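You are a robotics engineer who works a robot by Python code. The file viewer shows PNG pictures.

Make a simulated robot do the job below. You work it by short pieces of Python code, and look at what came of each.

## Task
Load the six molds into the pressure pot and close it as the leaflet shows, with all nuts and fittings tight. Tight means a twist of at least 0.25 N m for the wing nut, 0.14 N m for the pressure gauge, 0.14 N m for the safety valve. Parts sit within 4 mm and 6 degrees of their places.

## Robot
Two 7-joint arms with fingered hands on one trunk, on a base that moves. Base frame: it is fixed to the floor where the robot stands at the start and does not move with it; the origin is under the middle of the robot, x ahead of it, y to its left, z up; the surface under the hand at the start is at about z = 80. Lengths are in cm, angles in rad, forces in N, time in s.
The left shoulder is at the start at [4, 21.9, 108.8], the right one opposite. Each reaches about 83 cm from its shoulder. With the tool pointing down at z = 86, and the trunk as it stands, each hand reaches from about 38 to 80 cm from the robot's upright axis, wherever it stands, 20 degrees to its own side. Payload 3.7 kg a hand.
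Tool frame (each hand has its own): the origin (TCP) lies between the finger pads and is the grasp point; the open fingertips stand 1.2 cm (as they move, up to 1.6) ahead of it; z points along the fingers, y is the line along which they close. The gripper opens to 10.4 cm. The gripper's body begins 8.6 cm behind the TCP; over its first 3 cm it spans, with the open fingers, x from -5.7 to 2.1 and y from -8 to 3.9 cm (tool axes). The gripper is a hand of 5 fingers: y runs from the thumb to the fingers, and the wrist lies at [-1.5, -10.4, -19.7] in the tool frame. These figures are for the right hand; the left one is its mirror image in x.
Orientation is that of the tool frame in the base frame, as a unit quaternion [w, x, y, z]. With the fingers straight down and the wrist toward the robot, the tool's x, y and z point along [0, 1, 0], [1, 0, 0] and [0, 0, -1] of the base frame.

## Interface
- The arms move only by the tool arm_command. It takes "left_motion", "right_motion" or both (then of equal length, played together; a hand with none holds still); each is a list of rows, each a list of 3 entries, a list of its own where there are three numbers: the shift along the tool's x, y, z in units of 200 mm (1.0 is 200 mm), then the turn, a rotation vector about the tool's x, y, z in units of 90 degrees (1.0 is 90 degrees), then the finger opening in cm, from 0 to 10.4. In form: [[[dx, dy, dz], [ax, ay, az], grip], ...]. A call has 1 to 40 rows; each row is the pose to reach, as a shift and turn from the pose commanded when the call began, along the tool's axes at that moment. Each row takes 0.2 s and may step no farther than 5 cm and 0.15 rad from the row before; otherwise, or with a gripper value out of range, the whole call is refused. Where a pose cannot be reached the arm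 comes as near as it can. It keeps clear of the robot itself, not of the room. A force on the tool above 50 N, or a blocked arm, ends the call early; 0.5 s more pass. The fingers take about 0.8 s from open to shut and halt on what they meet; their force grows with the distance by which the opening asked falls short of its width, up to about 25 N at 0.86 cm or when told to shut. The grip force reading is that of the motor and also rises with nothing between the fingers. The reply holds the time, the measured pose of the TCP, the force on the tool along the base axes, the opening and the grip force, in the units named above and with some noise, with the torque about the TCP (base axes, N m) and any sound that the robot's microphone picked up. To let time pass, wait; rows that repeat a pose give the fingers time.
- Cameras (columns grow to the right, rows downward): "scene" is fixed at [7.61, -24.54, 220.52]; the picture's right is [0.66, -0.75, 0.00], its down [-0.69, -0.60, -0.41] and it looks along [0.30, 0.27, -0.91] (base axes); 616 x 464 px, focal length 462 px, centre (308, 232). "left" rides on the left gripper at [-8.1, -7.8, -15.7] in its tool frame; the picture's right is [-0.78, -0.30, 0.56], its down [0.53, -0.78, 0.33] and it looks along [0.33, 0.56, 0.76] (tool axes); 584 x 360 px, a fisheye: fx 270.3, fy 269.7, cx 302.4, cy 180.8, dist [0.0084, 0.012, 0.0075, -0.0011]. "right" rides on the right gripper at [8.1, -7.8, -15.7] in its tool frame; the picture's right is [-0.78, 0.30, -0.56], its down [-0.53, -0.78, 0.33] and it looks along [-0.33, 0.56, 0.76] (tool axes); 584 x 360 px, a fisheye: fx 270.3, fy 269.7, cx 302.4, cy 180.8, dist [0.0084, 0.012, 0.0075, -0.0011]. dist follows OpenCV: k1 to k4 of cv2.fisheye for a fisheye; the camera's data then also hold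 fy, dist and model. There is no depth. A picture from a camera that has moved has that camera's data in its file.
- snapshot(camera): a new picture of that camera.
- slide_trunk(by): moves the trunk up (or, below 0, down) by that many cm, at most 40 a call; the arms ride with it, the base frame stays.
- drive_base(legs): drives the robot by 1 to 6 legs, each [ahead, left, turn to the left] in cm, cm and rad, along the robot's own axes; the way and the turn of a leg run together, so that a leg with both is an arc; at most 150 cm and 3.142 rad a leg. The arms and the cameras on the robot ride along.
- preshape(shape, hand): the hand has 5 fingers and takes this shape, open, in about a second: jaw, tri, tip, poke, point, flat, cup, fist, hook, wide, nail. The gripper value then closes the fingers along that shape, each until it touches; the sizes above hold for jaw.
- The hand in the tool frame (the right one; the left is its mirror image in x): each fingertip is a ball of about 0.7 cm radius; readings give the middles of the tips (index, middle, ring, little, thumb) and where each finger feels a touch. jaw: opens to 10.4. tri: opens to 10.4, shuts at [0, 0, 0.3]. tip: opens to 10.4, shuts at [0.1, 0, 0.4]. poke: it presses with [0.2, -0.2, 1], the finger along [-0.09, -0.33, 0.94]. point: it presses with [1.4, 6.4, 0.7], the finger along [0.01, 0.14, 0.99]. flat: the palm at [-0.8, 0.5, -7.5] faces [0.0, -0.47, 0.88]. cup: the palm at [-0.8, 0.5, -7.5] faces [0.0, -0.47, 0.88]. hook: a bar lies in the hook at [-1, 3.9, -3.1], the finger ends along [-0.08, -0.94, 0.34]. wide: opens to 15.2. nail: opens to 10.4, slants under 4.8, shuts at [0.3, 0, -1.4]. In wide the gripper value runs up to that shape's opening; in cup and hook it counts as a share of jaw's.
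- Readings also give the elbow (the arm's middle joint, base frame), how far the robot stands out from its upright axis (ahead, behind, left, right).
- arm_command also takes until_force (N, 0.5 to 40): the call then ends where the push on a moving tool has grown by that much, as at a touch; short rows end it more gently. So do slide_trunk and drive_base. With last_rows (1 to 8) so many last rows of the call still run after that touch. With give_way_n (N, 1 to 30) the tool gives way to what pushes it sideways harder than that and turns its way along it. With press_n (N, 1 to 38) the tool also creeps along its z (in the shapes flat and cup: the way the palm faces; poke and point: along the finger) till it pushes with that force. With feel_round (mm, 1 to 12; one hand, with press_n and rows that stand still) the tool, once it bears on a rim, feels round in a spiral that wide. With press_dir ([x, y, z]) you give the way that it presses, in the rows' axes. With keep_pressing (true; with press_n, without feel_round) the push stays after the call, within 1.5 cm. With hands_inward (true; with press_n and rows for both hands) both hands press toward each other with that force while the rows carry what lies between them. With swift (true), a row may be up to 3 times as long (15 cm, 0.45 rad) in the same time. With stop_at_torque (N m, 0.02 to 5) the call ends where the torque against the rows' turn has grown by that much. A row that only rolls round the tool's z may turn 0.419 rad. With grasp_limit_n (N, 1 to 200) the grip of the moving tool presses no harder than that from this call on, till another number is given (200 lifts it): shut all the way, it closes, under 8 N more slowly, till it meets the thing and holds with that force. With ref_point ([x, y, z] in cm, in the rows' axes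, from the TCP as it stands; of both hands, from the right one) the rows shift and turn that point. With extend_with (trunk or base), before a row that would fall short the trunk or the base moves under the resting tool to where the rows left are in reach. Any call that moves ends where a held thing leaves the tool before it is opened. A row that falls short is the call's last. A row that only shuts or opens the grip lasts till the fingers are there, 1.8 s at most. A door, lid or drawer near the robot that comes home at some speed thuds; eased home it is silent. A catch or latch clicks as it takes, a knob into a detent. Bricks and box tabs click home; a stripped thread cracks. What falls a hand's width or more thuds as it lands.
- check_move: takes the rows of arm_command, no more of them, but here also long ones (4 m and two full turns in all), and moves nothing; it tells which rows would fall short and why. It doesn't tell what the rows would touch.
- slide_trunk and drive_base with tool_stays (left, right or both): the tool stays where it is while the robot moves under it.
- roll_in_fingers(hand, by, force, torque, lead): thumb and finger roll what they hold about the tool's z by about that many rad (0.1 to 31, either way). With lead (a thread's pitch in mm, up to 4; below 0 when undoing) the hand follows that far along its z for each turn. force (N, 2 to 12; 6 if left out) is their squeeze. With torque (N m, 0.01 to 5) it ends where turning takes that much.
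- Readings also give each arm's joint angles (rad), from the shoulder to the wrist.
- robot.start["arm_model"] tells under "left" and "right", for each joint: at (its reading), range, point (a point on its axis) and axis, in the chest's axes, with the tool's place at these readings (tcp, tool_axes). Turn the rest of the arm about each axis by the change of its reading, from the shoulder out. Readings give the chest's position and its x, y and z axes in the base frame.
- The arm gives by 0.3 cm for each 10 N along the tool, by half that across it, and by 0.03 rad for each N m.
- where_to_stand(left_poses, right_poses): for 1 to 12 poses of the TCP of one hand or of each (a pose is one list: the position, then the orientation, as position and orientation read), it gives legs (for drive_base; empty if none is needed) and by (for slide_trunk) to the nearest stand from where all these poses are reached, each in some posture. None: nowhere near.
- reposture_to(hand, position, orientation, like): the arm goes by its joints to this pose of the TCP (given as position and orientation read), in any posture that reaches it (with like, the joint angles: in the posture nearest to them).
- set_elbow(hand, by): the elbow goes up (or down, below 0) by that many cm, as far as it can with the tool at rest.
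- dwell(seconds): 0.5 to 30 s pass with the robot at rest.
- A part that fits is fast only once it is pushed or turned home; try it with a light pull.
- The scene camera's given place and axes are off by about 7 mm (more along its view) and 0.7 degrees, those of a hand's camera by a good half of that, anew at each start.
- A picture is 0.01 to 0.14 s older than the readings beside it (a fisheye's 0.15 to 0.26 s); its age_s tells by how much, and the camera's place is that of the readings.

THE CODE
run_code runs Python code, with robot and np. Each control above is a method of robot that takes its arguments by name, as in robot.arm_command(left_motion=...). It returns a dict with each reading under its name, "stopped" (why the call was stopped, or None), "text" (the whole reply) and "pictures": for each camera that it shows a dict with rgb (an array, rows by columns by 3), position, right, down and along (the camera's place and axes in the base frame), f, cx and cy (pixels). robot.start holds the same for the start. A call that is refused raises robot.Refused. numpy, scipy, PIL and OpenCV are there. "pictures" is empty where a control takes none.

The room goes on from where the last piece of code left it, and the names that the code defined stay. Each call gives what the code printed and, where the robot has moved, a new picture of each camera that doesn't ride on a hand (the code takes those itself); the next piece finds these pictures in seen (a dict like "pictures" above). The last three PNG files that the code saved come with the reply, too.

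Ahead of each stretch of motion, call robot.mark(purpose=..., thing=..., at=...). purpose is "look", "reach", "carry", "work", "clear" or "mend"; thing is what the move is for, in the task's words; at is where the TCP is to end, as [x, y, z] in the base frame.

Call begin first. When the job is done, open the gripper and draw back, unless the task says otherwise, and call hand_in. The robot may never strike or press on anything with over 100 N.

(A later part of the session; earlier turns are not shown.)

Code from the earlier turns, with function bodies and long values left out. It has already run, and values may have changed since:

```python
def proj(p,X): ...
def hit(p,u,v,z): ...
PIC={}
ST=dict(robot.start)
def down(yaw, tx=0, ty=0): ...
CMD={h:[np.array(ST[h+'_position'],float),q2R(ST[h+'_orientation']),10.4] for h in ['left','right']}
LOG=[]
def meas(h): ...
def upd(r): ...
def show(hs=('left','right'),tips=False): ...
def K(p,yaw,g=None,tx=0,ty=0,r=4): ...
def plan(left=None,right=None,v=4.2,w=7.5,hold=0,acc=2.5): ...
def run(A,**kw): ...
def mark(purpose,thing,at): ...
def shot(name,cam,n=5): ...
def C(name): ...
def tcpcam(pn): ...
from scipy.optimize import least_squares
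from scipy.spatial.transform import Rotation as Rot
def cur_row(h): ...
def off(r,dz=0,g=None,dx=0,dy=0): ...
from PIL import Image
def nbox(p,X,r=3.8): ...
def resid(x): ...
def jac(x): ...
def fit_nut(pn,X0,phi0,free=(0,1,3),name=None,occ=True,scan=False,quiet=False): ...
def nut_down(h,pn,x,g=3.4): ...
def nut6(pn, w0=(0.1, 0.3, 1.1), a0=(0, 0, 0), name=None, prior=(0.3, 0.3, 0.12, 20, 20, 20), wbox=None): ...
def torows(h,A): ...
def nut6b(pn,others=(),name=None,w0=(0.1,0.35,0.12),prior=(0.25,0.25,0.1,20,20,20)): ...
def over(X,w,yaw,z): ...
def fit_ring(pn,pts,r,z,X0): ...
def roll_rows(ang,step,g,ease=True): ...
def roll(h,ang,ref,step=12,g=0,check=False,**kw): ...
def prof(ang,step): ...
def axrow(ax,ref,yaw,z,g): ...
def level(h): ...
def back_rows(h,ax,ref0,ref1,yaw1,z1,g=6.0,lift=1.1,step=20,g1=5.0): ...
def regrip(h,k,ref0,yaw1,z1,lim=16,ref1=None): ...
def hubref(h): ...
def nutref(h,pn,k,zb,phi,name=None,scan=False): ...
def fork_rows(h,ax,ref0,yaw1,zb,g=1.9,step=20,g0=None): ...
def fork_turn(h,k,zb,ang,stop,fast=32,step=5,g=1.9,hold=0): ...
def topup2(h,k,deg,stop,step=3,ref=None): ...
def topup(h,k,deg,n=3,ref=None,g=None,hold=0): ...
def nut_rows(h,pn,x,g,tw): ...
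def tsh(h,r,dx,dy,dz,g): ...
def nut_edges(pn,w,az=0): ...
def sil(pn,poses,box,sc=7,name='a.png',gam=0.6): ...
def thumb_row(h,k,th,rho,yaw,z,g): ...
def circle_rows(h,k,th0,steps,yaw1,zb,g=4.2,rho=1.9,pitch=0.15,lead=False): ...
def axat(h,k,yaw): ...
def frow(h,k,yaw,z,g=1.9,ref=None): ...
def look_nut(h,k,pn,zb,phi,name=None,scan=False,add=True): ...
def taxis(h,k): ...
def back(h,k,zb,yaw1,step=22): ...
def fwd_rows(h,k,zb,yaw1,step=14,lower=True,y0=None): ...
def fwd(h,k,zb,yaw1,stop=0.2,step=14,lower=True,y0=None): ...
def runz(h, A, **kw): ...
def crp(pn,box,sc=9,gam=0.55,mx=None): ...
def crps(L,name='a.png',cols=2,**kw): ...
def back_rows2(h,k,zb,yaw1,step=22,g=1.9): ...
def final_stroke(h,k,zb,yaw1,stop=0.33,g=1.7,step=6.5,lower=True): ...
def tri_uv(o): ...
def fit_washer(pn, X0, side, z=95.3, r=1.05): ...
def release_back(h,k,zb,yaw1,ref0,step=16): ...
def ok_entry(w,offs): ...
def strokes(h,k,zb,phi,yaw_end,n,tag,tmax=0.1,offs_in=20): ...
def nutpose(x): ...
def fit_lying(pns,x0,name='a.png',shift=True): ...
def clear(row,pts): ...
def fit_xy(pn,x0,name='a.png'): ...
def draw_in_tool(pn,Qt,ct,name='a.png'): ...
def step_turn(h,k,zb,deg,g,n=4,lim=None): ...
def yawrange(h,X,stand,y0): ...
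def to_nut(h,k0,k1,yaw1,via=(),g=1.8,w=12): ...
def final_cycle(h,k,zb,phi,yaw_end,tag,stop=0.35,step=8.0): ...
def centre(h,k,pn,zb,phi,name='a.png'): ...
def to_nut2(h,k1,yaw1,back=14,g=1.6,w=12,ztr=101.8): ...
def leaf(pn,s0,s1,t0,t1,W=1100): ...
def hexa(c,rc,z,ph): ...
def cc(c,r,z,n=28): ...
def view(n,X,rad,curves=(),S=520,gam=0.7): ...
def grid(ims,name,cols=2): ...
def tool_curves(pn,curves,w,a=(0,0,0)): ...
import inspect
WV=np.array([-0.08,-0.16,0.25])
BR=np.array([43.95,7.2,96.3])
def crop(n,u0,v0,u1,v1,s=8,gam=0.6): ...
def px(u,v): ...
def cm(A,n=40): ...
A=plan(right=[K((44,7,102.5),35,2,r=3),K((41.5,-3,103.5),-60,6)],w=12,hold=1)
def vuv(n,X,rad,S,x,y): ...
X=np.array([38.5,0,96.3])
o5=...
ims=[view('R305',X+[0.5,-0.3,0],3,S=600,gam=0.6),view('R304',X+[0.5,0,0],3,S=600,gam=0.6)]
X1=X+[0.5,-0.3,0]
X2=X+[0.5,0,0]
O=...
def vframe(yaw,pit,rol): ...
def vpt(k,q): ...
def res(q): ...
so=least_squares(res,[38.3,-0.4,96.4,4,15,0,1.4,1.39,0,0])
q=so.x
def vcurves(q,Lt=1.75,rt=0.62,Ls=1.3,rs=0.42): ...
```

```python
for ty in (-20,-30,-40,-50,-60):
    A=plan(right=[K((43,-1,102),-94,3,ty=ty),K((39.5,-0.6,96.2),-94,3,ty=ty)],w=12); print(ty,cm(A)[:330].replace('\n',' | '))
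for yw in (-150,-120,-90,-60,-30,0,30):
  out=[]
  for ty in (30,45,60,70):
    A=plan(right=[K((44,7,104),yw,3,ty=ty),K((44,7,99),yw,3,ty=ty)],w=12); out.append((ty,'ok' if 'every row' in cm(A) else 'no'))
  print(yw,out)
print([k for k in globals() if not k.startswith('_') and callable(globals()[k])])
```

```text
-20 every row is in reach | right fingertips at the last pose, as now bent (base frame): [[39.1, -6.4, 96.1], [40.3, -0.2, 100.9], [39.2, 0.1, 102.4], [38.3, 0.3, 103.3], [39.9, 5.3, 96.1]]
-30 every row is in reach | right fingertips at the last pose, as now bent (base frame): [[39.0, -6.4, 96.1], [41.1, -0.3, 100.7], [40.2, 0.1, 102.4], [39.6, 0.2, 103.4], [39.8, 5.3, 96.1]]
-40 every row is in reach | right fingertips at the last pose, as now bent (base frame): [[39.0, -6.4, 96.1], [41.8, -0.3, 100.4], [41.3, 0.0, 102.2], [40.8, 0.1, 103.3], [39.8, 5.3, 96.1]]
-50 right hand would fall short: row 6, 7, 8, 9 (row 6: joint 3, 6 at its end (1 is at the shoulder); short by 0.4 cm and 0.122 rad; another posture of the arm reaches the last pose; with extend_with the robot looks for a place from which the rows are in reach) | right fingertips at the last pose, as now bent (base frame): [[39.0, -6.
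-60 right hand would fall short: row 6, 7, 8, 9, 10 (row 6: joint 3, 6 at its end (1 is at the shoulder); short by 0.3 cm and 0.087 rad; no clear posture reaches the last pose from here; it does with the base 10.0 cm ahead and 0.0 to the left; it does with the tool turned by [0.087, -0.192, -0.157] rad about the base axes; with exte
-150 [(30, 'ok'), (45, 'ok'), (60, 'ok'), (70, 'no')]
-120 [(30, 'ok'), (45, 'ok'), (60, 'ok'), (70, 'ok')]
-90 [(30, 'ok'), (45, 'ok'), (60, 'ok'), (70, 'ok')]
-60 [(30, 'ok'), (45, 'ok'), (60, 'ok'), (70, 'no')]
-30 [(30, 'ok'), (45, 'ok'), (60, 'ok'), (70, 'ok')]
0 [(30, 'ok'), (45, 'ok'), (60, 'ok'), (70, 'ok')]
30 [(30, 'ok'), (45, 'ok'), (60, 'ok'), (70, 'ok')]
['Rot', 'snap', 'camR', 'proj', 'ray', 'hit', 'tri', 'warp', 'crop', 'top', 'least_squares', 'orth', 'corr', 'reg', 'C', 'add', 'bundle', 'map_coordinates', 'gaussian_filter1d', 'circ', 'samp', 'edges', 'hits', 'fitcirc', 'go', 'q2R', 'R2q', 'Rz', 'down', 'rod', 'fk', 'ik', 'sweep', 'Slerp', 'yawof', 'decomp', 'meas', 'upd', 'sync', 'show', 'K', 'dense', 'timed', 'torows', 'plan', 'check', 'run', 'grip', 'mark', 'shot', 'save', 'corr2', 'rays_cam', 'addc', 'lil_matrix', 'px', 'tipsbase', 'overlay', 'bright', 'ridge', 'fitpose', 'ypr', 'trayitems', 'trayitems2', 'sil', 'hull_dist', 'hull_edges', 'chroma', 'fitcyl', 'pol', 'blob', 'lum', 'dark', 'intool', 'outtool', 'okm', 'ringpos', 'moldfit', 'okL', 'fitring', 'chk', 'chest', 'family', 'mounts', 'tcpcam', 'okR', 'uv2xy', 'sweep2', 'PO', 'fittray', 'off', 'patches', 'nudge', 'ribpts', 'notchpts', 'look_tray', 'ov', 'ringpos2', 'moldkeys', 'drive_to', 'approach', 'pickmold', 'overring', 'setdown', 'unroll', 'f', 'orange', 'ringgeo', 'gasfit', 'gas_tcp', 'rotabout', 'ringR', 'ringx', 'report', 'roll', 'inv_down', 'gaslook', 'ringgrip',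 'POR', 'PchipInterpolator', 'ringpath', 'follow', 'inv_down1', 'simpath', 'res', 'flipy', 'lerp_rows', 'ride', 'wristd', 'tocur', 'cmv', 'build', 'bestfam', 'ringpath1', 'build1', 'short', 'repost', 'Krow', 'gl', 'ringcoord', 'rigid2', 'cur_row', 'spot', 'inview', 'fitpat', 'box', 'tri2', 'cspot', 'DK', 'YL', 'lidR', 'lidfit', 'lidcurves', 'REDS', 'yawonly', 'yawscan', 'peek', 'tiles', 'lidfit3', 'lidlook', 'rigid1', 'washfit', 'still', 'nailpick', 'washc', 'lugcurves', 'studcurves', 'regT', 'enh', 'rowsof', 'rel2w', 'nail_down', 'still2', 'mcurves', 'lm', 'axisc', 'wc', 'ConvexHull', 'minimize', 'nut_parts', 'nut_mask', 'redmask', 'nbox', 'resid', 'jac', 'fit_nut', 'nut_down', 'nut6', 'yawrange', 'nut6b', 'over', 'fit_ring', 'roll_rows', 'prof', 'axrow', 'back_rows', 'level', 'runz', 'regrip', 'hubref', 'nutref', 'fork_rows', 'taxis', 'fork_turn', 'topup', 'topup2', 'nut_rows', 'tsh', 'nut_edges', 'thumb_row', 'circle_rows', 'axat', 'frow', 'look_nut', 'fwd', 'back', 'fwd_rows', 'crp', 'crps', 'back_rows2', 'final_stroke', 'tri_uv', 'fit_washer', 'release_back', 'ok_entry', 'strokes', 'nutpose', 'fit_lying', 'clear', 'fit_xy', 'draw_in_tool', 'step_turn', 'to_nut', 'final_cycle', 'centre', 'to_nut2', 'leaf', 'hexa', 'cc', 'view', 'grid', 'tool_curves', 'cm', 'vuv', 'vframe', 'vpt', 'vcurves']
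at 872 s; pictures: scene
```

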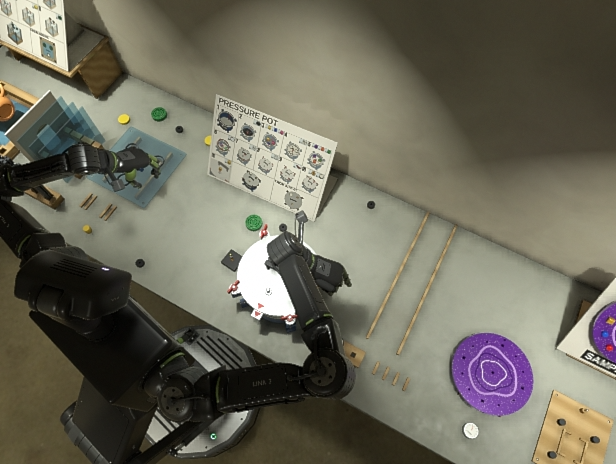

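```python
for i,l in enumerate(LOG):
    for h in ('left','right'):
        if l.get(h+'_shape')=='tri' and l[h+'_gripper_force']>4 and i%3==0:
            t=np.array(l[h+'_fingertips']); print(i,h[0],l[h+'_gripper_force'],l[h+'_grip_width'],'spread',round(abs(t[0,0]-t[1,0]),2),t[[0,1,4]].tolist(),'Tz',l[h+'_wrist_torque'][2])
P,Rm=tcpcam('R301'); 
def vm(c0=0.25,hl=1.5,rc=1.45,Lt=1.7): return [hexa((0,0),rc,-hl/2,0),hexa((0,0),rc,hl/2,0),cc((0,0),0.62,-hl/2,16),cc((0,0),0.62,-hl/2-Lt,16)]
Xv=P+Rm@WV
grid([view('R301',Xv,3,tool_curves('R301',vm(),[-0.08,-0.18,0.15]),S=600),view('R300',tcpcam('R300')[0]+tcpcam('R300')[1]@WV,3,tool_curves('R300',vm(),[-0.08,-0.18,0.15]),S=600)],'a.png')
```

```text
3 l 17.8 2.67 spread 1.79 [[-0.88, 1.79, 0.43], [0.91, 2.14, 0.38], [0.0, -2.31, 0.28]] Tz -0.03
6 l 25.1 2.33 spread 1.8 [[-0.86, 1.77, 0.54], [0.94, 2.1, 0.37], [-0.05, -2.04, 0.26]] Tz 0.01
12 l 13.8 4.33 spread 1.7 [[-0.93, 2.69, 0.45], [0.77, 2.82, 0.3], [0.04, -3.08, 0.27]] Tz 0.02
18 l 14.0 4.17 spread 1.7 [[-0.91, 2.73, 0.39], [0.79, 2.73, 0.34], [0.02, -3.08, 0.33]] Tz 0.0
27 r 13.6 4.23 spread 1.69 [[0.86, 2.86, 0.42], [-0.83, 2.68, 0.33], [0.0, -3.0, 0.32]] Tz 0.0
33 r 24.7 1.43 spread 1.78 [[0.84, 1.28, 0.29], [-0.94, 1.52, 0.3], [-0.01, -1.52, 0.26]] Tz 0.01
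36 r 25.6 1.39 spread 1.7 [[0.76, 1.29, 0.23], [-0.94, 1.52, 0.3], [-0.03, -1.55, 0.15]] Tz 0.0
45 r 13.9 4.16 spread 1.82 [[0.97, 2.76, 0.47], [-0.85, 2.83, 0.45], [0.05, -2.94, 0.31]] Tz -0.03
51 r 14.0 4.23 spread 1.85 [[0.94, 2.83, 0.4], [-0.91, 2.76, 0.41], [0.0, -2.93, 0.25]] Tz -0.01
54 r 13.9 4.19 spread 1.66 [[0.86, 2.66, 0.39], [-0.8, 2.71, 0.39], [0.0, -2.93, 0.25]] Tz -0.02
60 r 14.0 4.11 spread 1.83 [[0.86, 2.79, 0.41], [-0.97, 2.74, 0.46], [-0.04, -2.91, 0.34]] Tz 0.0
66 r 25.1 0.56 spread 1.61 [[0.74, 1.09, 0.41], [-0.87, 0.92, 0.38], [0.09, -0.9, 0.11]] Tz 0.01
69 r 24.3 0.34 spread 1.61 [[0.72, 0.16, 0.22], [-0.89, 1.2, 0.43], [-0.3, -0.91, 0.25]] Tz 0.28
72 r 25.1 0.03 spread 1.51 [[0.47, -0.08, 0.1], [-1.04, -0.88, -0.33], [-0.25, 1.51, -0.74]] Tz -0.02
78 l 10.3 0.82 spread 1.7 [[-0.78, 0.77, 0.42], [0.92, 0.79, 0.39], [0.05, -1.19, 0.23]] Tz -0.04
78 r 10.4 1.46 spread 1.67 [[0.79, 1.12, 0.2], [-0.88, 1.07, 0.28], [0.04, -1.0, 0.15]] Tz 0.05
81 l 10.3 0.77 spread 1.7 [[-0.78, 0.77, 0.42], [0.92, 0.79, 0.39], [0.05, -1.19, 0.23]] Tz 0.03
81 r 10.3 0.89 spread 1.62 [[0.75, 1.03, 0.24], [-0.87, 1.02, 0.35], [0.05, -0.96, 0.26]] Tz 0.01
87 l 20.4 1.33 spread 1.74 [[-0.91, 1.23, 0.49], [0.83, 1.34, 0.34], [-0.14, -1.31, 0.15]] Tz 0.0
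90 l 25.2 0.15 spread 1.88 [[-0.71, 0.51, 0.4], [1.17, -0.09, 0.14], [0.09, -0.62, 0.11]] Tz 0.0
93 l 24.8 0.02 spread 1.71 [[-0.95, 0.55, 0.41], [0.76, 0.04, 0.11], [-0.14, -0.57, 0.1]] Tz -0.03
96 l 24.5 0.02 spread 1.71 [[-0.95, 0.55, 0.41], [0.76, 0.04, 0.11], [-0.15, -0.71, 0.13]] Tz 0.02
99 l 24.8 0.02 spread 1.6 [[-0.65, 0.57, 0.42], [0.95, 0.08, 0.17], [0.02, -0.54, 0.13]] Tz 0.02
102 l 24.6 0.02 spread 1.77 [[-0.85, 0.19, 0.38], [0.92, 0.28, 0.18], [0.03, -0.48, 0.11]] Tz -0.04
105 l 24.6 0.07 spread 2.0 [[-0.96, 0.36, 0.47], [1.04, 0.0, 0.13], [0.1, -0.49, 0.05]] Tz 0.0
108 l 24.9 0.0 spread 2.07 [[-1.11, 0.37, 0.34], [0.96, 0.01, 0.22], [0.0, -0.57, 0.07]] Tz 0.02
111 l 25.1 0.0 spread 1.7 [[-0.92, 0.33, 0.38], [0.78, 0.03, 0.15], [0.0, -0.57, 0.07]] Tz -0.06
114 l 25.1 0.0 spread 1.7 [[-0.92, 0.33, 0.38], [0.78, 0.03, 0.15], [0.0, -0.57, 0.07]] Tz 0.0
117 l 24.4 0.11 spread 2.08 [[-0.93, 0.15, 0.25], [1.15, -0.11, 0.06], [-0.03, -0.43, 0.08]] Tz -0.06
156 r 12.2 2.07 spread 1.72 [[0.89, 1.57, 0.27], [-0.83, 1.3, 0.18], [0.12, -1.12, 0.07]] Tz 0.03
159 r 12.1 1.37 spread 1.83 [[0.86, 1.62, 0.41], [-0.97, 1.07, 0.34], [0.16, -1.08, 0.2]] Tz 0.01
162 r 11.8 1.38 spread 1.83 [[0.86, 1.62, 0.41], [-0.97, 1.07, 0.34], [0.18, -1.06, 0.18]] Tz -0.01
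165 r 12.1 1.29 spread 1.83 [[0.86, 1.62, 0.41], [-0.97, 1.07, 0.34], [0.05, -1.1, 0.17]] Tz 0.03
168 r 12.1 1.33 spread 1.74 [[0.86, 1.62, 0.41], [-0.88, 1.21, 0.28], [0.1, -1.05, 0.16]] Tz -0.02
171 r 12.3 1.33 spread 1.74 [[0.86, 1.62, 0.41], [-0.88, 1.21, 0.28], [0.1, -1.05, 0.16]] Tz 0.02
174 r 12.0 1.34 spread 1.74 [[0.86, 1.5, 0.37], [-0.88, 1.21, 0.28], [0.02, -1.1, 0.24]] Tz -0.03
180 r 15.9 1.1 spread 1.84 [[0.91, 1.04, 0.42], [-0.93, 1.02, 0.36], [-0.14, -1.43, 0.2]] Tz -0.06
183 r 17.8 0.94 spread 1.67 [[0.74, 0.99, 0.29], [-0.93, 1.42, 0.31], [-0.01, -0.59, 0.09]] Tz 0.12
195 l 11.8 0.86 spread 1.76 [[-0.84, 1.11, 0.39], [0.92, 0.97, 0.38], [-0.05, -1.58, 0.3]] Tz -0.03
195 r 12.2 1.71 spread 1.8 [[0.91, 1.54, 0.31], [-0.89, 1.06, 0.26], [0.06, -1.2, 0.11]] Tz 0.0
198 l 8.3 0.83 spread 1.83 [[-0.93, 1.1, 0.39], [0.9, 0.9, 0.42], [0.09, -1.52, 0.31]] Tz -0.02
198 r 11.5 1.15 spread 1.8 [[0.9, 1.43, 0.4], [-0.9, 1.02, 0.35], [-0.01, -1.27, 0.23]] Tz 0.0
201 r 11.8 1.15 spread 1.8 [[0.9, 1.43, 0.4], [-0.9, 1.02, 0.35], [0.16, -1.3, 0.2]] Tz 0.0
204 r 12.0 1.26 spread 1.8 [[0.9, 1.43, 0.4], [-0.9, 1.02, 0.35], [0.13, -1.2, 0.28]] Tz 0.0
207 r 12.0 1.23 spread 1.87 [[0.92, 1.46, 0.42], [-0.95, 0.9, 0.31], [0.13, -1.2, 0.28]] Tz 0.0
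210 r 11.8 1.08 spread 1.87 [[0.92, 1.46, 0.42], [-0.95, 0.9, 0.31], [0.06, -1.13, 0.16]] Tz 0.01
213 r 12.2 1.07 spread 1.87 [[0.92, 1.46, 0.42], [-0.95, 0.9, 0.31], [0.2, -1.25, 0.27]] Tz -0.03
216 l 6.8 1.03 spread 1.79 [[-0.9, 1.02, 0.45], [0.89, 1.31, 0.4], [0.13, -1.34, 0.31]] Tz -0.02
216 r 12.7 1.07 spread 1.97 [[1.02, 1.49, 0.4], [-0.95, 0.9, 0.31], [0.13, -1.17, 0.17]] Tz -0.01
219 l 7.3 1.25 spread 1.79 [[-0.89, 1.03, 0.32], [0.9, 1.33, 0.27], [-0.03, -1.41, 0.21]] Tz 0.02
219 r 11.9 1.27 spread 1.79 [[0.94, 1.51, 0.35], [-0.85, 1.08, 0.29], [0.21, -1.12, 0.12]] Tz 0.04
222 l 7.7 1.19 spread 1.76 [[-0.89, 1.03, 0.32], [0.87, 1.19, 0.24], [-0.03, -1.41, 0.21]] Tz 0.01
225 l 7.8 1.01 spread 1.75 [[-0.87, 1.09, 0.45], [0.88, 1.26, 0.4], [0.15, -1.34, 0.3]] Tz 0.0
228 l 7.8 0.92 spread 1.77 [[-0.93, 1.0, 0.39], [0.84, 1.2, 0.32], [-0.06, -1.41, 0.27]] Tz 0.0
231 l 10.2 0.01 spread 2.03 [[-1.02, 0.29, 0.43], [1.01, -0.14, 0.14], [-0.43, 0.52, -0.04]] Tz 0.01
246 l 7.7 0.86 spread 1.96 [[-1.1, 1.14, 0.53], [0.86, 1.09, 0.43], [-0.08, -1.27, 0.25]] Tz 0.02
249 l 10.9 0.84 spread 1.85 [[-0.87, 1.18, 0.48], [0.98, 1.04, 0.4], [0.0, -1.19, 0.27]] Tz 0.07
270 r 5.7 1.81 spread 1.55 [[0.86, 1.14, 0.32], [-0.69, 1.73, 0.32], [-0.85, -1.57, 0.12]] Tz 0.28
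291 r 13.7 2.19 spread 1.72 [[0.86, 1.51, 0.42], [-0.86, 1.61, 0.31], [-0.05, -2.02, 0.3]] Tz 0.01
at 872 s; pictures: a.png
```

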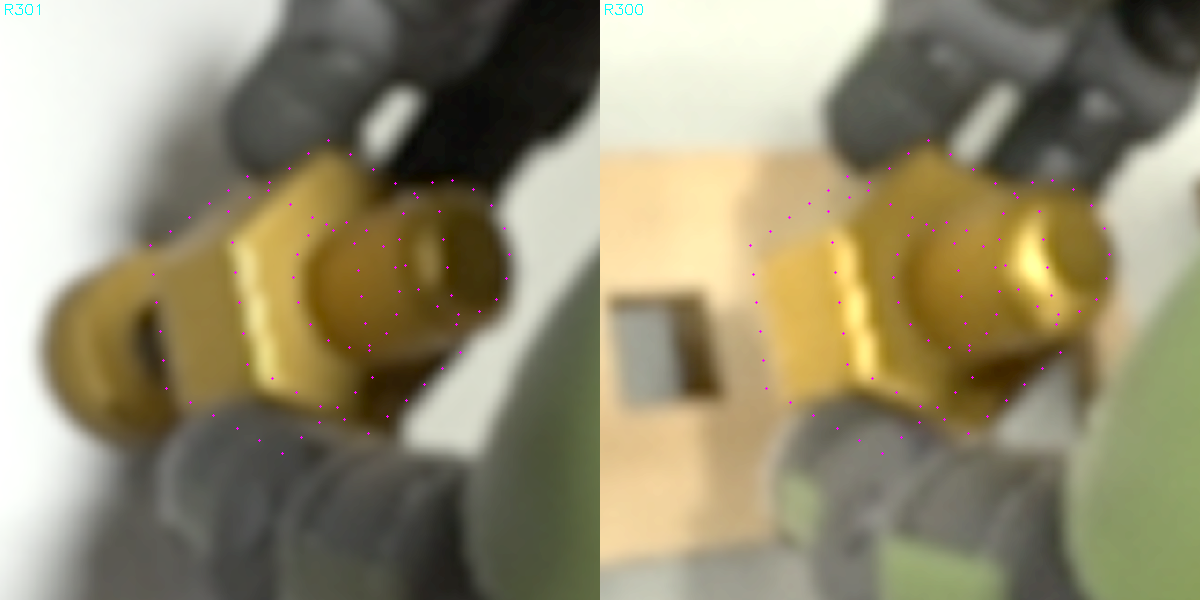

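```python
p=C('R305')
for uv in [(208,324),(228.5,346),(222,354),(203,333)]: print('handle',hit(p,*uv,99.4))
p=C('R301')
for uv in [(238.5,270),(220,281),(233,276)]: print('handle',hit(p,*uv,99.4))
def inplane(pn,uv,xt=0):
    p=C(pn); P,Rm=tcpcam(pn); o=Rm.T@(p['position']-P); X=hit(p,*uv,P[2]-3); d=Rm.T@(X-p['position']); return o+d*(xt-o[0])/d[0]
for nm,uv in [('tip',(294,254)),('ip',(304,260)),('ip out',(302,272)),('mid out',(315,277)),('mcp',(328,270)),('mcp out',(335,289))]: print('R300',nm,inplane('R300',uv))
for nm,uv in [('tip',(273,302)),('ip',(284,299)),('ip out',(284,311)),('mid out',(305,306)),('mcp out',(330,296))]: print('R305',nm,inplane('R305',uv))
Image.fromarray(crop('R300',260,180,400,310,7)).save('a.png')
```

```text
handle [39.16  6.11 99.4 ]
handle [36.84  5.93 99.4 ]
handle [36.67  6.71 99.4 ]
handle [38.85  6.82 99.4 ]
handle [38.03  5.87 99.4 ]
handle [36.65  5.64 99.4 ]
handle [37.55  5.65 99.4 ]
R300 tip [ 0.   -2.39 -0.23]
R300 ip [ 0.   -3.01 -1.78]
R300 ip out [ 0.   -3.86 -2.01]
R300 mid out [ 0.   -4.27 -3.55]
R300 mcp [ 0.   -3.92 -4.55]
R300 mcp out [ 0.   -5.04 -5.57]
R305 tip [ 0.   -5.94  0.29]
R305 ip [ 0.   -5.67 -0.98]
R305 ip out [ 0.   -6.45 -1.48]
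R305 mid out [ 0.   -6.01 -3.47]
R305 mcp out [ 0.   -5.41 -5.34]
at 872 s; pictures: a.png
```

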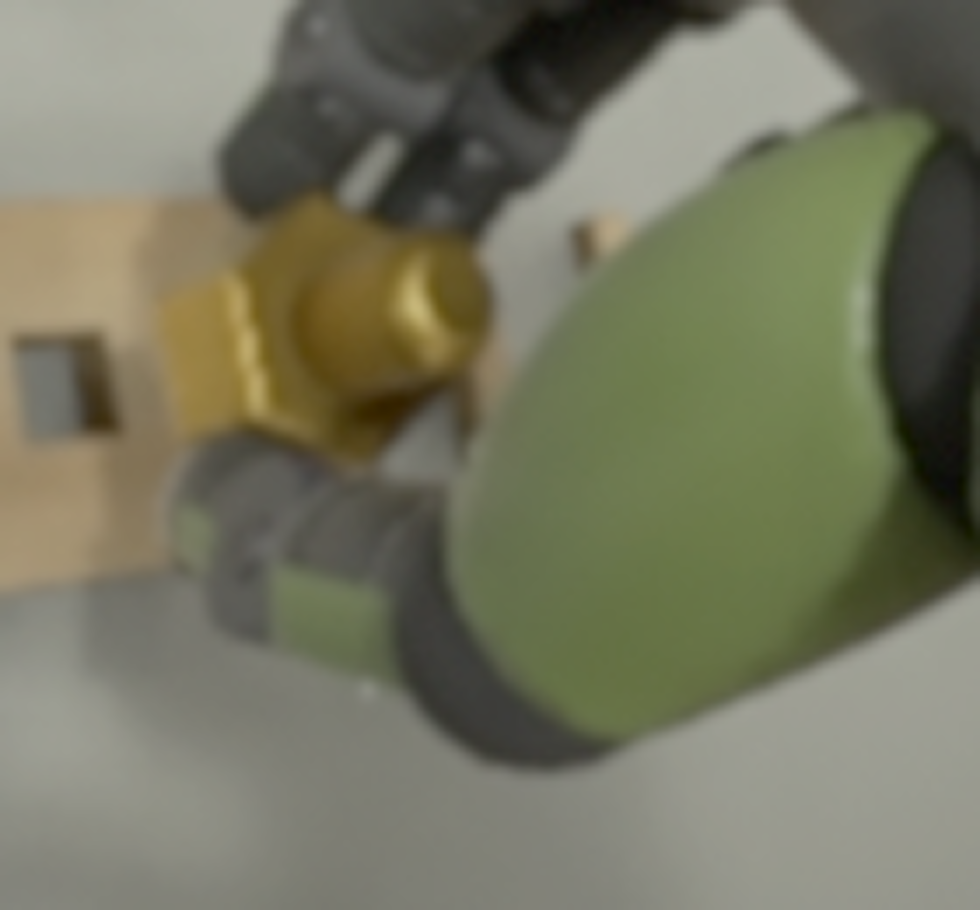

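```python
mark('mend','safety valve',[37.9,-0.5,96.8])
A=plan(right=[K((38.2,-0.7,102),-92,4.6,r=2),K((37.9,-0.5,99.6),-94,4.4)],hold=2)
r=run(A); show('right',True)
shot('R306','right',6)
X=np.array([37.9,-0.5,96.5])
grid([view('R306',X,4,S=600,gam=0.6),view('R306',X,4,vcurves(q),S=600,gam=0.6)],'a.png'); Image.fromarray(C('R306')['rgb']).resize((1168,720),Image.BICUBIC).save('b.png')
```

```text
t 874.6 stopped: None | base [-5.29, 22.22, 0.003] chest z 115.77
right p [37.93 -0.48 99.7 ] ypt [-94.   -0.   -0.2] cmd-p [-0.03 -0.02 -0.1 ] F [-0.3, 0.1, 0.2] T [-0.03, 0.03, 0.03] w 4.38 gf 0.1 q [ 2.11  0.55 -2.14  1.87 -1.42  1.81 -0.37] elb [23.34, -14.23, 129.38]
  tips [[0.03, 2.84, 0.34], [-0.88, -0.43, -4.74], [-2.55, -0.68, -5.52], [-3.73, -0.81, -6.13], [0.0, -3.02, 0.39]]
  >> left_mean force: [-0.12, -0.01, 0.29]
  >> right_mean force: [-0.2, 0.23, 0.19]
  >> right joints allow a turn about the tool's z of: [3.665, -2.269]
at 875 s; pictures: scene, a.png, b.png
```

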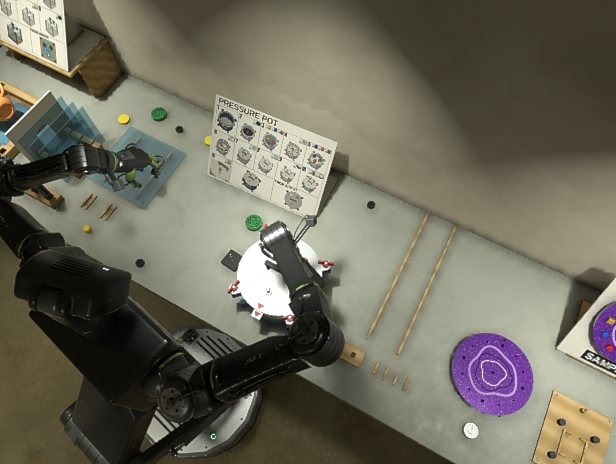

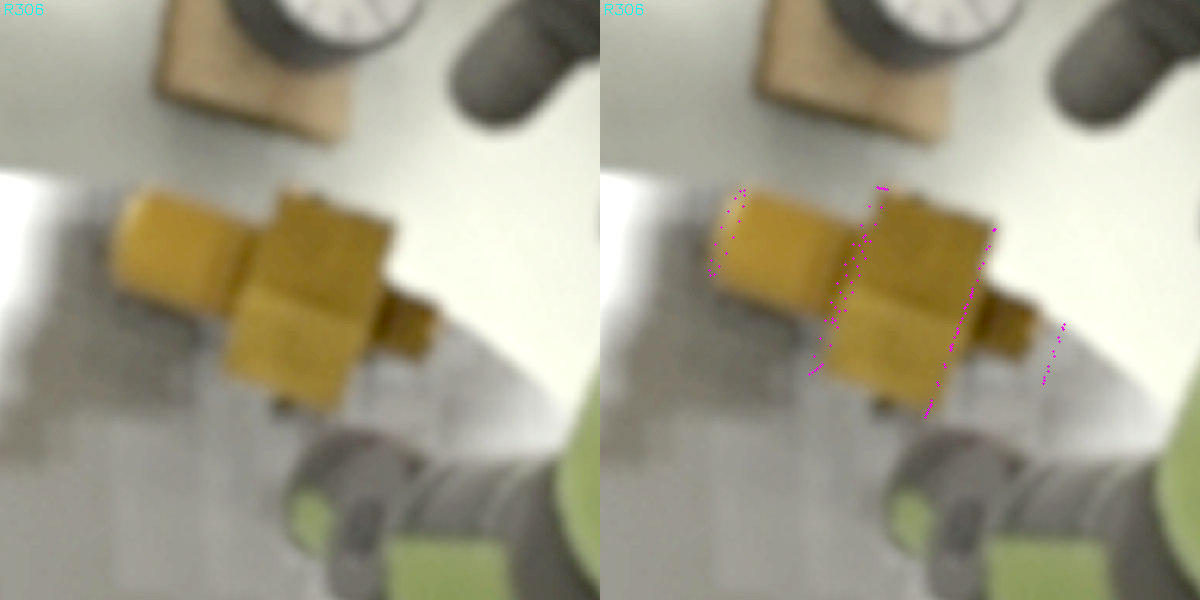

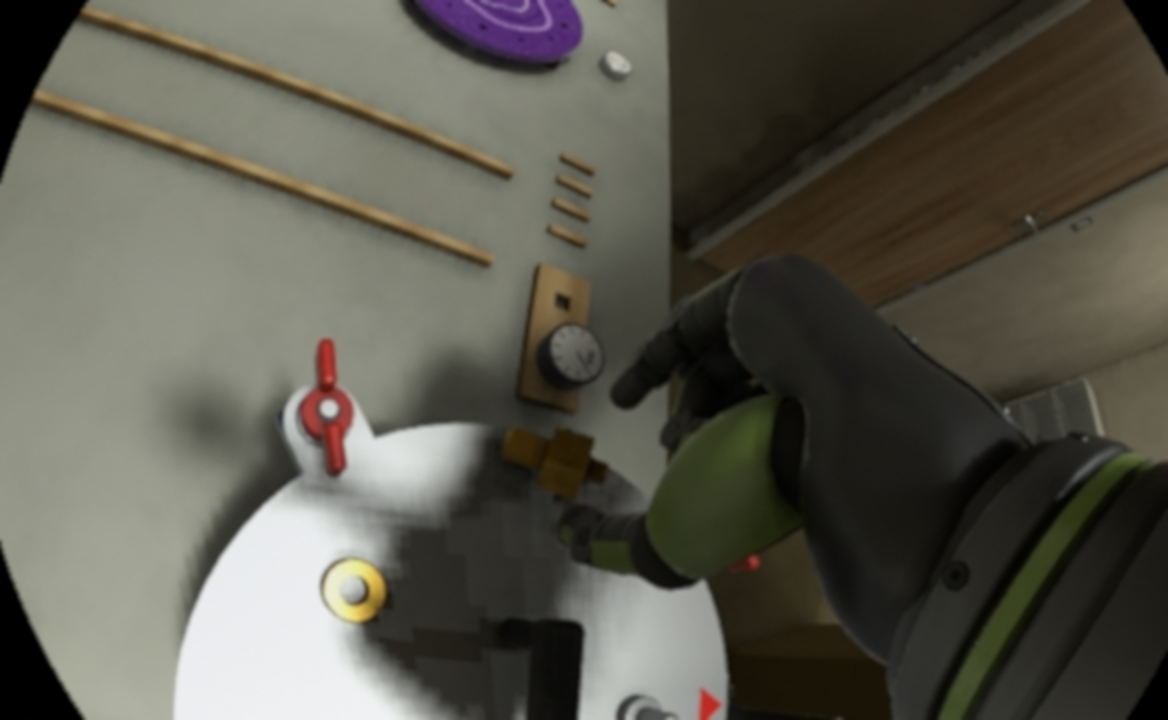

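```python
X=np.array([37.9,-0.5,96.5])
O6=[('R306',vuv('R306',X,4,600,*v),k) for k,v in dict(a=(221,368),b=(250,284),c=(284,190),a2=(333,410),b2=(366,318),c2=(397,222)).items()]
O5=[o for o in O if o[0]=='R305']; O4=[o for o in O if o[0]=='R304']
def resv(q):
    out=[]
    for n,uv,k in O6: out+=list(proj(C(n),vpt(k,q))-np.array(uv))
    for n,uv,k in O5: out+=list(proj(C(n),vpt(k,q)+np.r_[q[8:10],0])-np.array(uv))
    for n,uv,k in O4: out+=list(0.5*(proj(C(n),vpt(k,q)+np.r_[q[10:12],0])-np.array(uv)))
    return np.r_[out,q[8:12]/0.15,(q[2]-96.52)/0.1]
so=least_squares(resv,[37.9,-0.5,96.5,-4,20,0,1.5,1.39,0,0,0,0]); qv=so.x; print(qv.round(2),np.round(so.fun,1))
grid([view('R306',X,3,vcurves(qv,1.7,0.64,0.8,0.42),S=600,gam=0.6),view('R306',BR,2.5,[cc(BR,1.1,96.3),cc(BR,0.5,96.3,14),cc(BR,1.1,95.15)],S=600,gam=1)],'a.png')
print(tri_uv([('R305',155.5,279.5),('R306',177,295)]))
for i,l in enumerate(LOG[284:294]): print(284+i,l['clock'],l['right_position'],l['right_grip_width'],l['right_contact_force'],l.get('right_touch'))
```

```text
[37.83 -0.55 96.64 -2.27 26.17  6.63  1.55  1.46  0.04  0.12  0.32 -0.19] [-0.2  0.5 -0.6 -0.8 -0.3 -0.7  0.2 -0.  -0.2  0.2 -0.1  0.3  0.5  0.2  0.2  0.3 -0.1  0.4 -0.9 -1.6  0.6  0.9  0.2 -0.4 -0.1  0.3 -0.4  0.1 -0.7 -0.6  0.1  1.1 -1.5
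 -1.3  0.3  0.8  2.1 -1.3  1.2]
[43.8   7.24 96.27]
284 843.8 [29.09, -1.03, 99.28] 1.64 [-0.1, 0.1, 0.4] None
285 846.8 [28.54, -1.41, 97.27] 1.55 [-0.8, -3.3, 0.4] [None, [-1.03, 1.65, 1.0], None, None, [-0.21, -1.77, 0.19]]
286 848.9 [28.63, -1.14, 99.32] 1.95 [-0.8, 0.6, -0.4] None
287 853.6 [35.44, -19.12, 87.18] 3.88 [-0.4, -0.3, 0.3] None
288 856.9 [35.2, -19.08, 82.35] 3.67 [0.0, -0.3, 1.4] None
289 858.6 [35.24, -19.13, 82.35] 2.37 [2.3, -0.1, -0.2] [[0.65, 1.14, 0.46], [-0.7, 1.21, 0.23], None, None, [0.0, -1.44, 0.22]]
290 860.1 [35.06, -19.4, 87.13] 2.31 [0.1, 0.7, -0.7] [[0.69, 1.14, 0.44], [-0.69, 1.17, 0.25], None, None, [-0.02, -1.61, 0.2]]
291 864.2 [43.8, 7.15, 99.59] 2.19 [0.6, 0.0, -0.9] [[0.66, 1.18, 0.39], [-0.81, 1.22, 0.35], None, None, [-0.01, -1.58, 0.27]]
292 865.1 [44.04, 7.29, 98.66] 2.22 [0.5, 0.9, -1.6] [[0.67, 1.07, 0.48], [-0.69, 1.14, 0.34], None, None, [-0.06, -1.68, 0.14]]
293 866.7 [43.97, 7.24, 98.32] 0.0 [0.1, 0.7, -0.8] None
at 875 s; pictures: a.png
```

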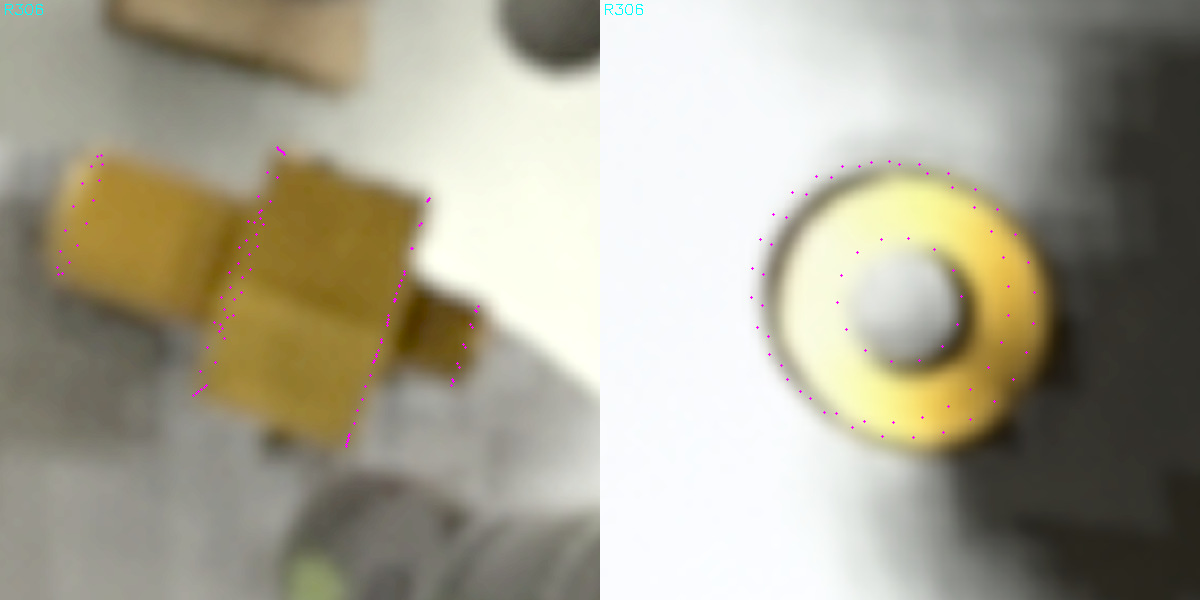

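```python
HO=np.array([39,3,106.0])
for tyr in (70,80):
    tl=-(113-tyr); u=-down(0,0,tl)[:,2]
    A=plan(right=[K((37.8,-0.6,104),-80,0,ty=10),K(HO,0,0,ty=tyr),K(HO,0,0,ty=tyr)],left=[K((32,35,112),0,3,ty=-15),K(HO+8*u,0,3,ty=tl),K(HO+1.8*u,0,3,ty=tl)])
    print(tyr,len(A['left']),cm(A)[:400].replace('\n',' | '))
P,Rm=tcpcam('R306'); print(P,meas('right')[0],CMD['right'][0])
des=np.array([37.75,-0.63,96.88]); d=des-P; print(d)
```

```text
70 19 every row is in reach | left fingertips at the last pose, as now bent (base frame): [[41.6, 3.3, 107.4], [41.6, 4.5, 106.3], [38.2, 9.8, 109.6], [38.0, 11.0, 109.3], [36.1, 4.0, 106.9]] | right fingertips at the last pose, as now bent (base frame): [[41.9, 3.4, 105.9], [38.6, -1.7, 106.8], [38.3, -3.0, 105.6], [38.2, -4.0, 104.7], [36.0, 3.3, 106.0]]
80 19 every row is in reach | left fingertips at the last pose, as now bent (base frame): [[41.6, 3.0, 107.4], [41.6, 4.4, 106.5], [38.2, 9.0, 110.7], [38.0, 10.3, 110.6], [36.1, 3.7, 107.1]] | right fingertips at the last pose, as now bent (base frame): [[41.9, 3.4, 106.0], [38.6, -1.8, 106.0], [38.3, -2.8, 104.5], [38.2, -3.6, 103.5], [36.0, 3.3, 106.0]]
[37.89 -0.38 99.73] [37.93 -0.48 99.7 ] [37.9 -0.5 99.6]
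[-0.14 -0.25 -2.85]
at 875 s; pictures: scene
```

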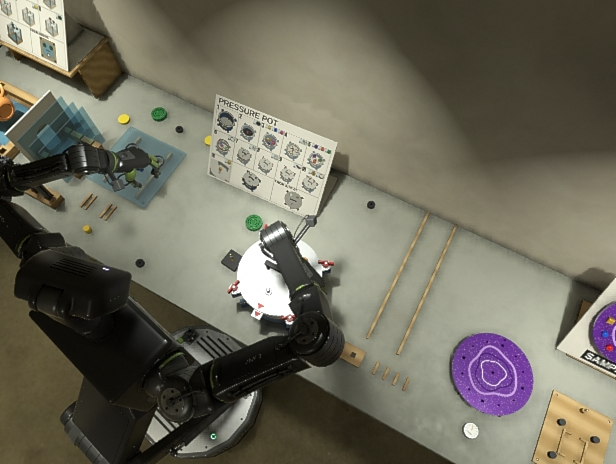

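```python
r0=cur_row('right'); t=r0[:3]+d
A=plan(right=[K(t,-92.5,4.2)],v=1.2,hold=2)
r=run(A); show('right',True)
shot('R307','right',5)
P,Rm=tcpcam('R307'); print(P,'tips',(P+np.array(ST['right_fingertips'])[[0,4]]@Rm.T))
tipsc=[P+np.array(ST['right_fingertips'])[[0,4]]@Rm.T]
grid([view('R307',X,4,S=600,gam=0.6),view('R307',X,4,vcurves(qv,1.8,0.64,0.95,0.4)+[np.linspace(tipsc[0][0],tipsc[0][1],25)],S=600,gam=0.6)],'a.png')
```

```text
t 876.1 stopped: None | base [-5.29, 22.22, 0.003] chest z 115.72
right p [37.91 -0.76 96.78] ypt [-92.7   0.1  -0.3] cmd-p [-0.15  0.01 -0.03] F [0.3, -0.3, 0.6] T [0.01, 0.02, 0.02] w 4.34 gf 0.0 q [ 2.07  0.55 -2.18  1.89 -1.47  1.75 -0.35] elb [23.93, -13.98, 128.18]
  tips [[-0.08, 2.79, 0.35], [-0.88, -0.43, -4.74], [-2.55, -0.68, -5.52], [-3.73, -0.81, -6.13], [0.0, -3.02, 0.39]]
  >> left_mean force: [0.01, -0.31, -0.04]
  >> right_mean force: [-0.08, 0.1, -0.13]
  >> right joints allow a turn about the tool's z of: [3.84, -2.269]
[37.84 -0.79 96.75] tips [[37.63 -3.57 96.4 ]
 [37.99  2.23 96.37]]
at 876 s; pictures: scene, a.png
```

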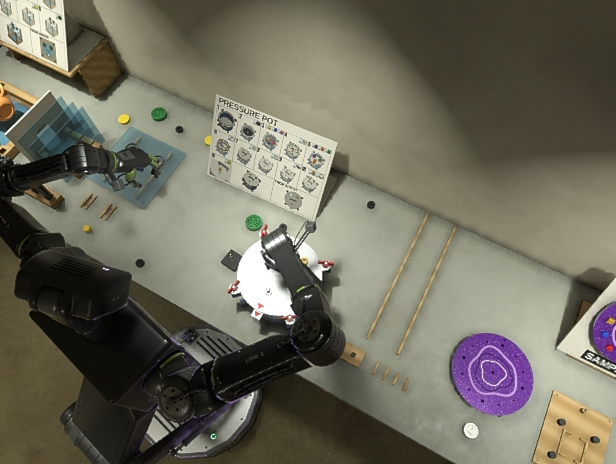

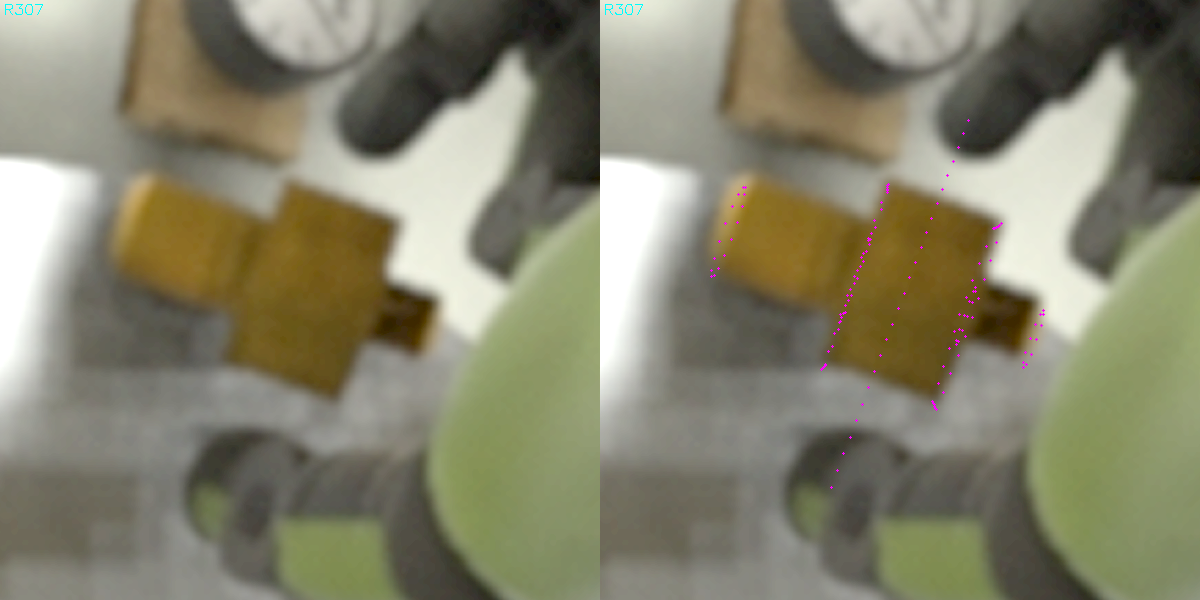

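```python
r0=cur_row('right')
A=np.array([off(r0,0.06,3.6,-0.05,0.03),off(r0,0.08,3.0,-0.08,0.04),off(r0,0.08,0,-0.08,0.04),off(r0,0.08,0,-0.08,0.04)])
r=run({'right':A},grasp_limit_n=12); show('right',True)
if 1.8<ST['right_grip_width']<3.2:
    r0=cur_row('right'); A=np.array([off(r0,0.3),off(r0,0.9,dy=0.2),off(r0,1.6,dy=0.6),off(r0,1.8,dy=0.8)])
    r=run({'right':A}); show('right',True)
shot('R308','right',3)
P,Rm=tcpcam('R308')
grid([view('R308',P+Rm@[0,0,0.3],4,S=600,gam=0.6)],'a.png',1)
```

```text
t 878.2 stopped: stopped in row 4 (right hand): the held thing left the tool; the commanded pose is now the measured one | base [-5.29, 22.22, 0.003] chest z 115.72
right p [37.61 -0.64 96.86] ypt [-92.7   0.1  -0.3] cmd-p [0. 0. 0.] F [-0.1, -0.7, 0.2] T [0.01, 0.01, -0.02] w 0.45 gf 0.0 q [ 2.07  0.55 -2.18  1.89 -1.46  1.75 -0.35] elb [23.93, -13.98, 128.18]
  tips [[0.06, 0.96, 0.39], [-0.74, -0.37, -4.7], [-2.55, -0.68, -5.52], [-3.73, -0.81, -6.13], [0.04, -0.98, 0.31]]
  >> left_mean force: [0.15, 0.58, 0.29]
  >> right_mean force: [-0.18, 0.15, -0.31]
  >> right joints allow a turn about the tool's z of: [3.84, -2.269]
  >> stopped in row 4 (right hand): the held thing left the tool; the commanded pose is now the measured one
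at 879 s; pictures: scene, a.png
```

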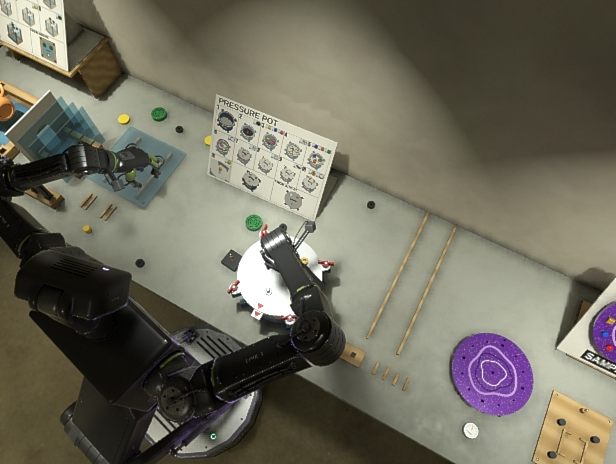

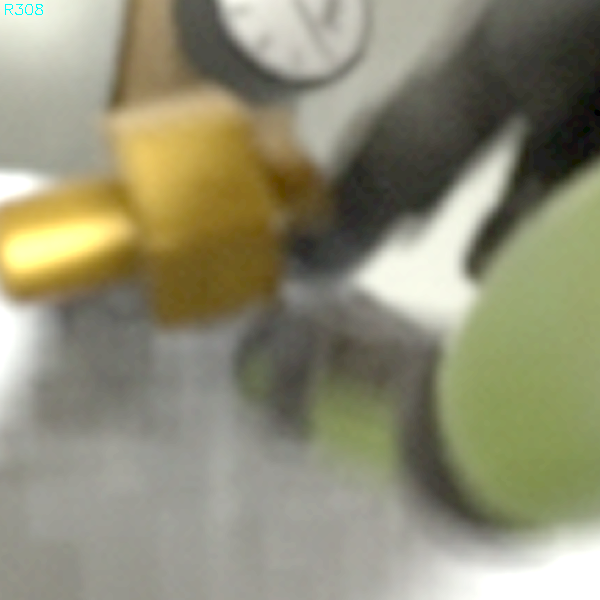

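```python
shot('R309','right',5); shot('S304','scene',4)
grid([view('R309',np.array([39.8,-0.8,96.3]),4,S=700,gam=0.6)],'a.png',1); Image.fromarray(C('R309')['rgb']).resize((1168,720),Image.BICUBIC).save('b.png')
print(robot.snapshot(camera='right')['text'][:300])
```

```text
taken
at 880 s; pictures: a.png, b.png
```

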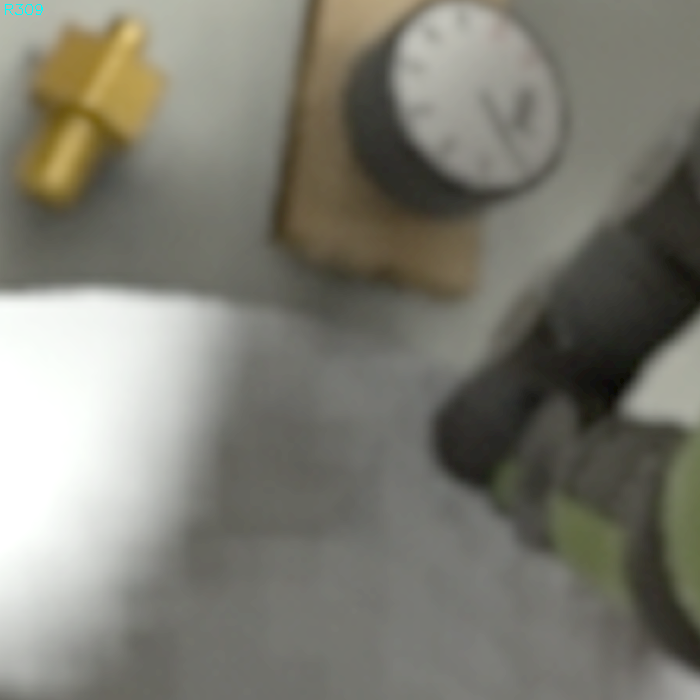

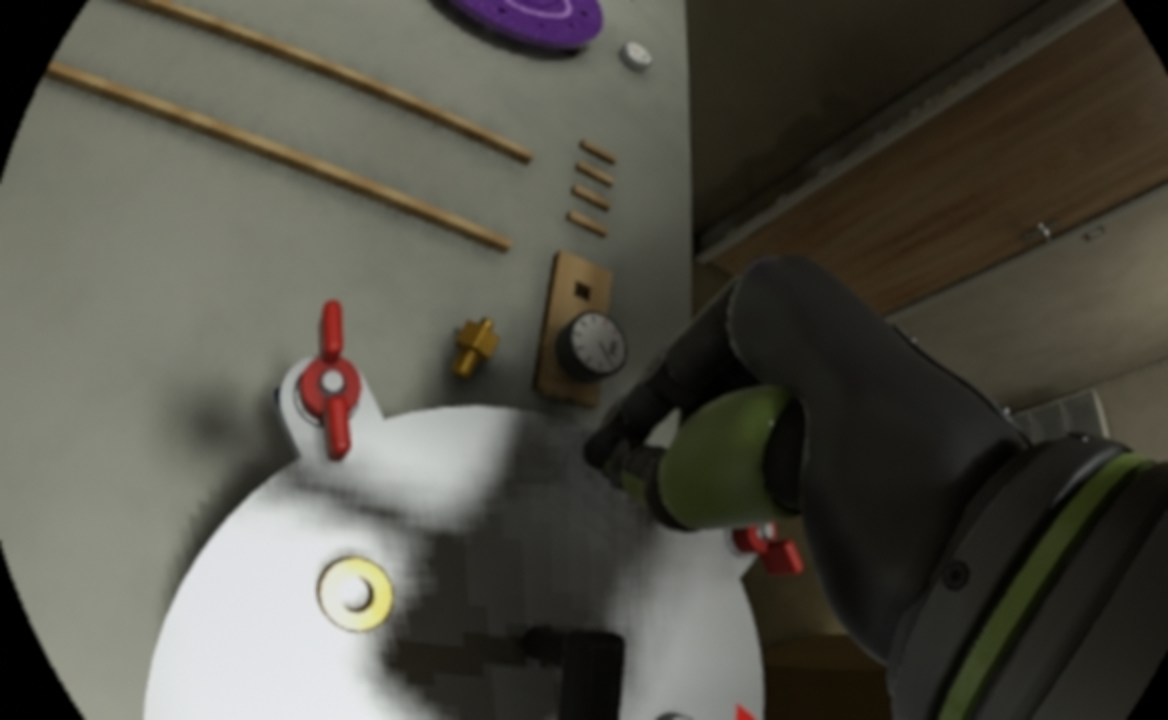

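```python
p=C('R309')
print('hex',hit(p,238.5,170,81.5),'top',hit(p,231,185,80.8),'stem',hit(p,243.5,162,82.2))
Xb=hit(p,238.5,170,81.5)
print('gauge',hit(C('R306'),287.5,176.5,84.75),hit(C('R309'),298.5,171.5,84.75))
grid([view('R309',Xb,3.5,S=600,gam=0.6),view('S304',Xb,10,S=600)],'a.png')
```

```text
hex [ 41.16 -10.53  81.5 ] top [41.07 -8.39 80.8 ] stem [ 41.15 -11.57  82.2 ]
gauge [ 34.07 -13.37  84.75] [ 34.27 -13.26  84.75]
at 880 s; pictures: a.png
```

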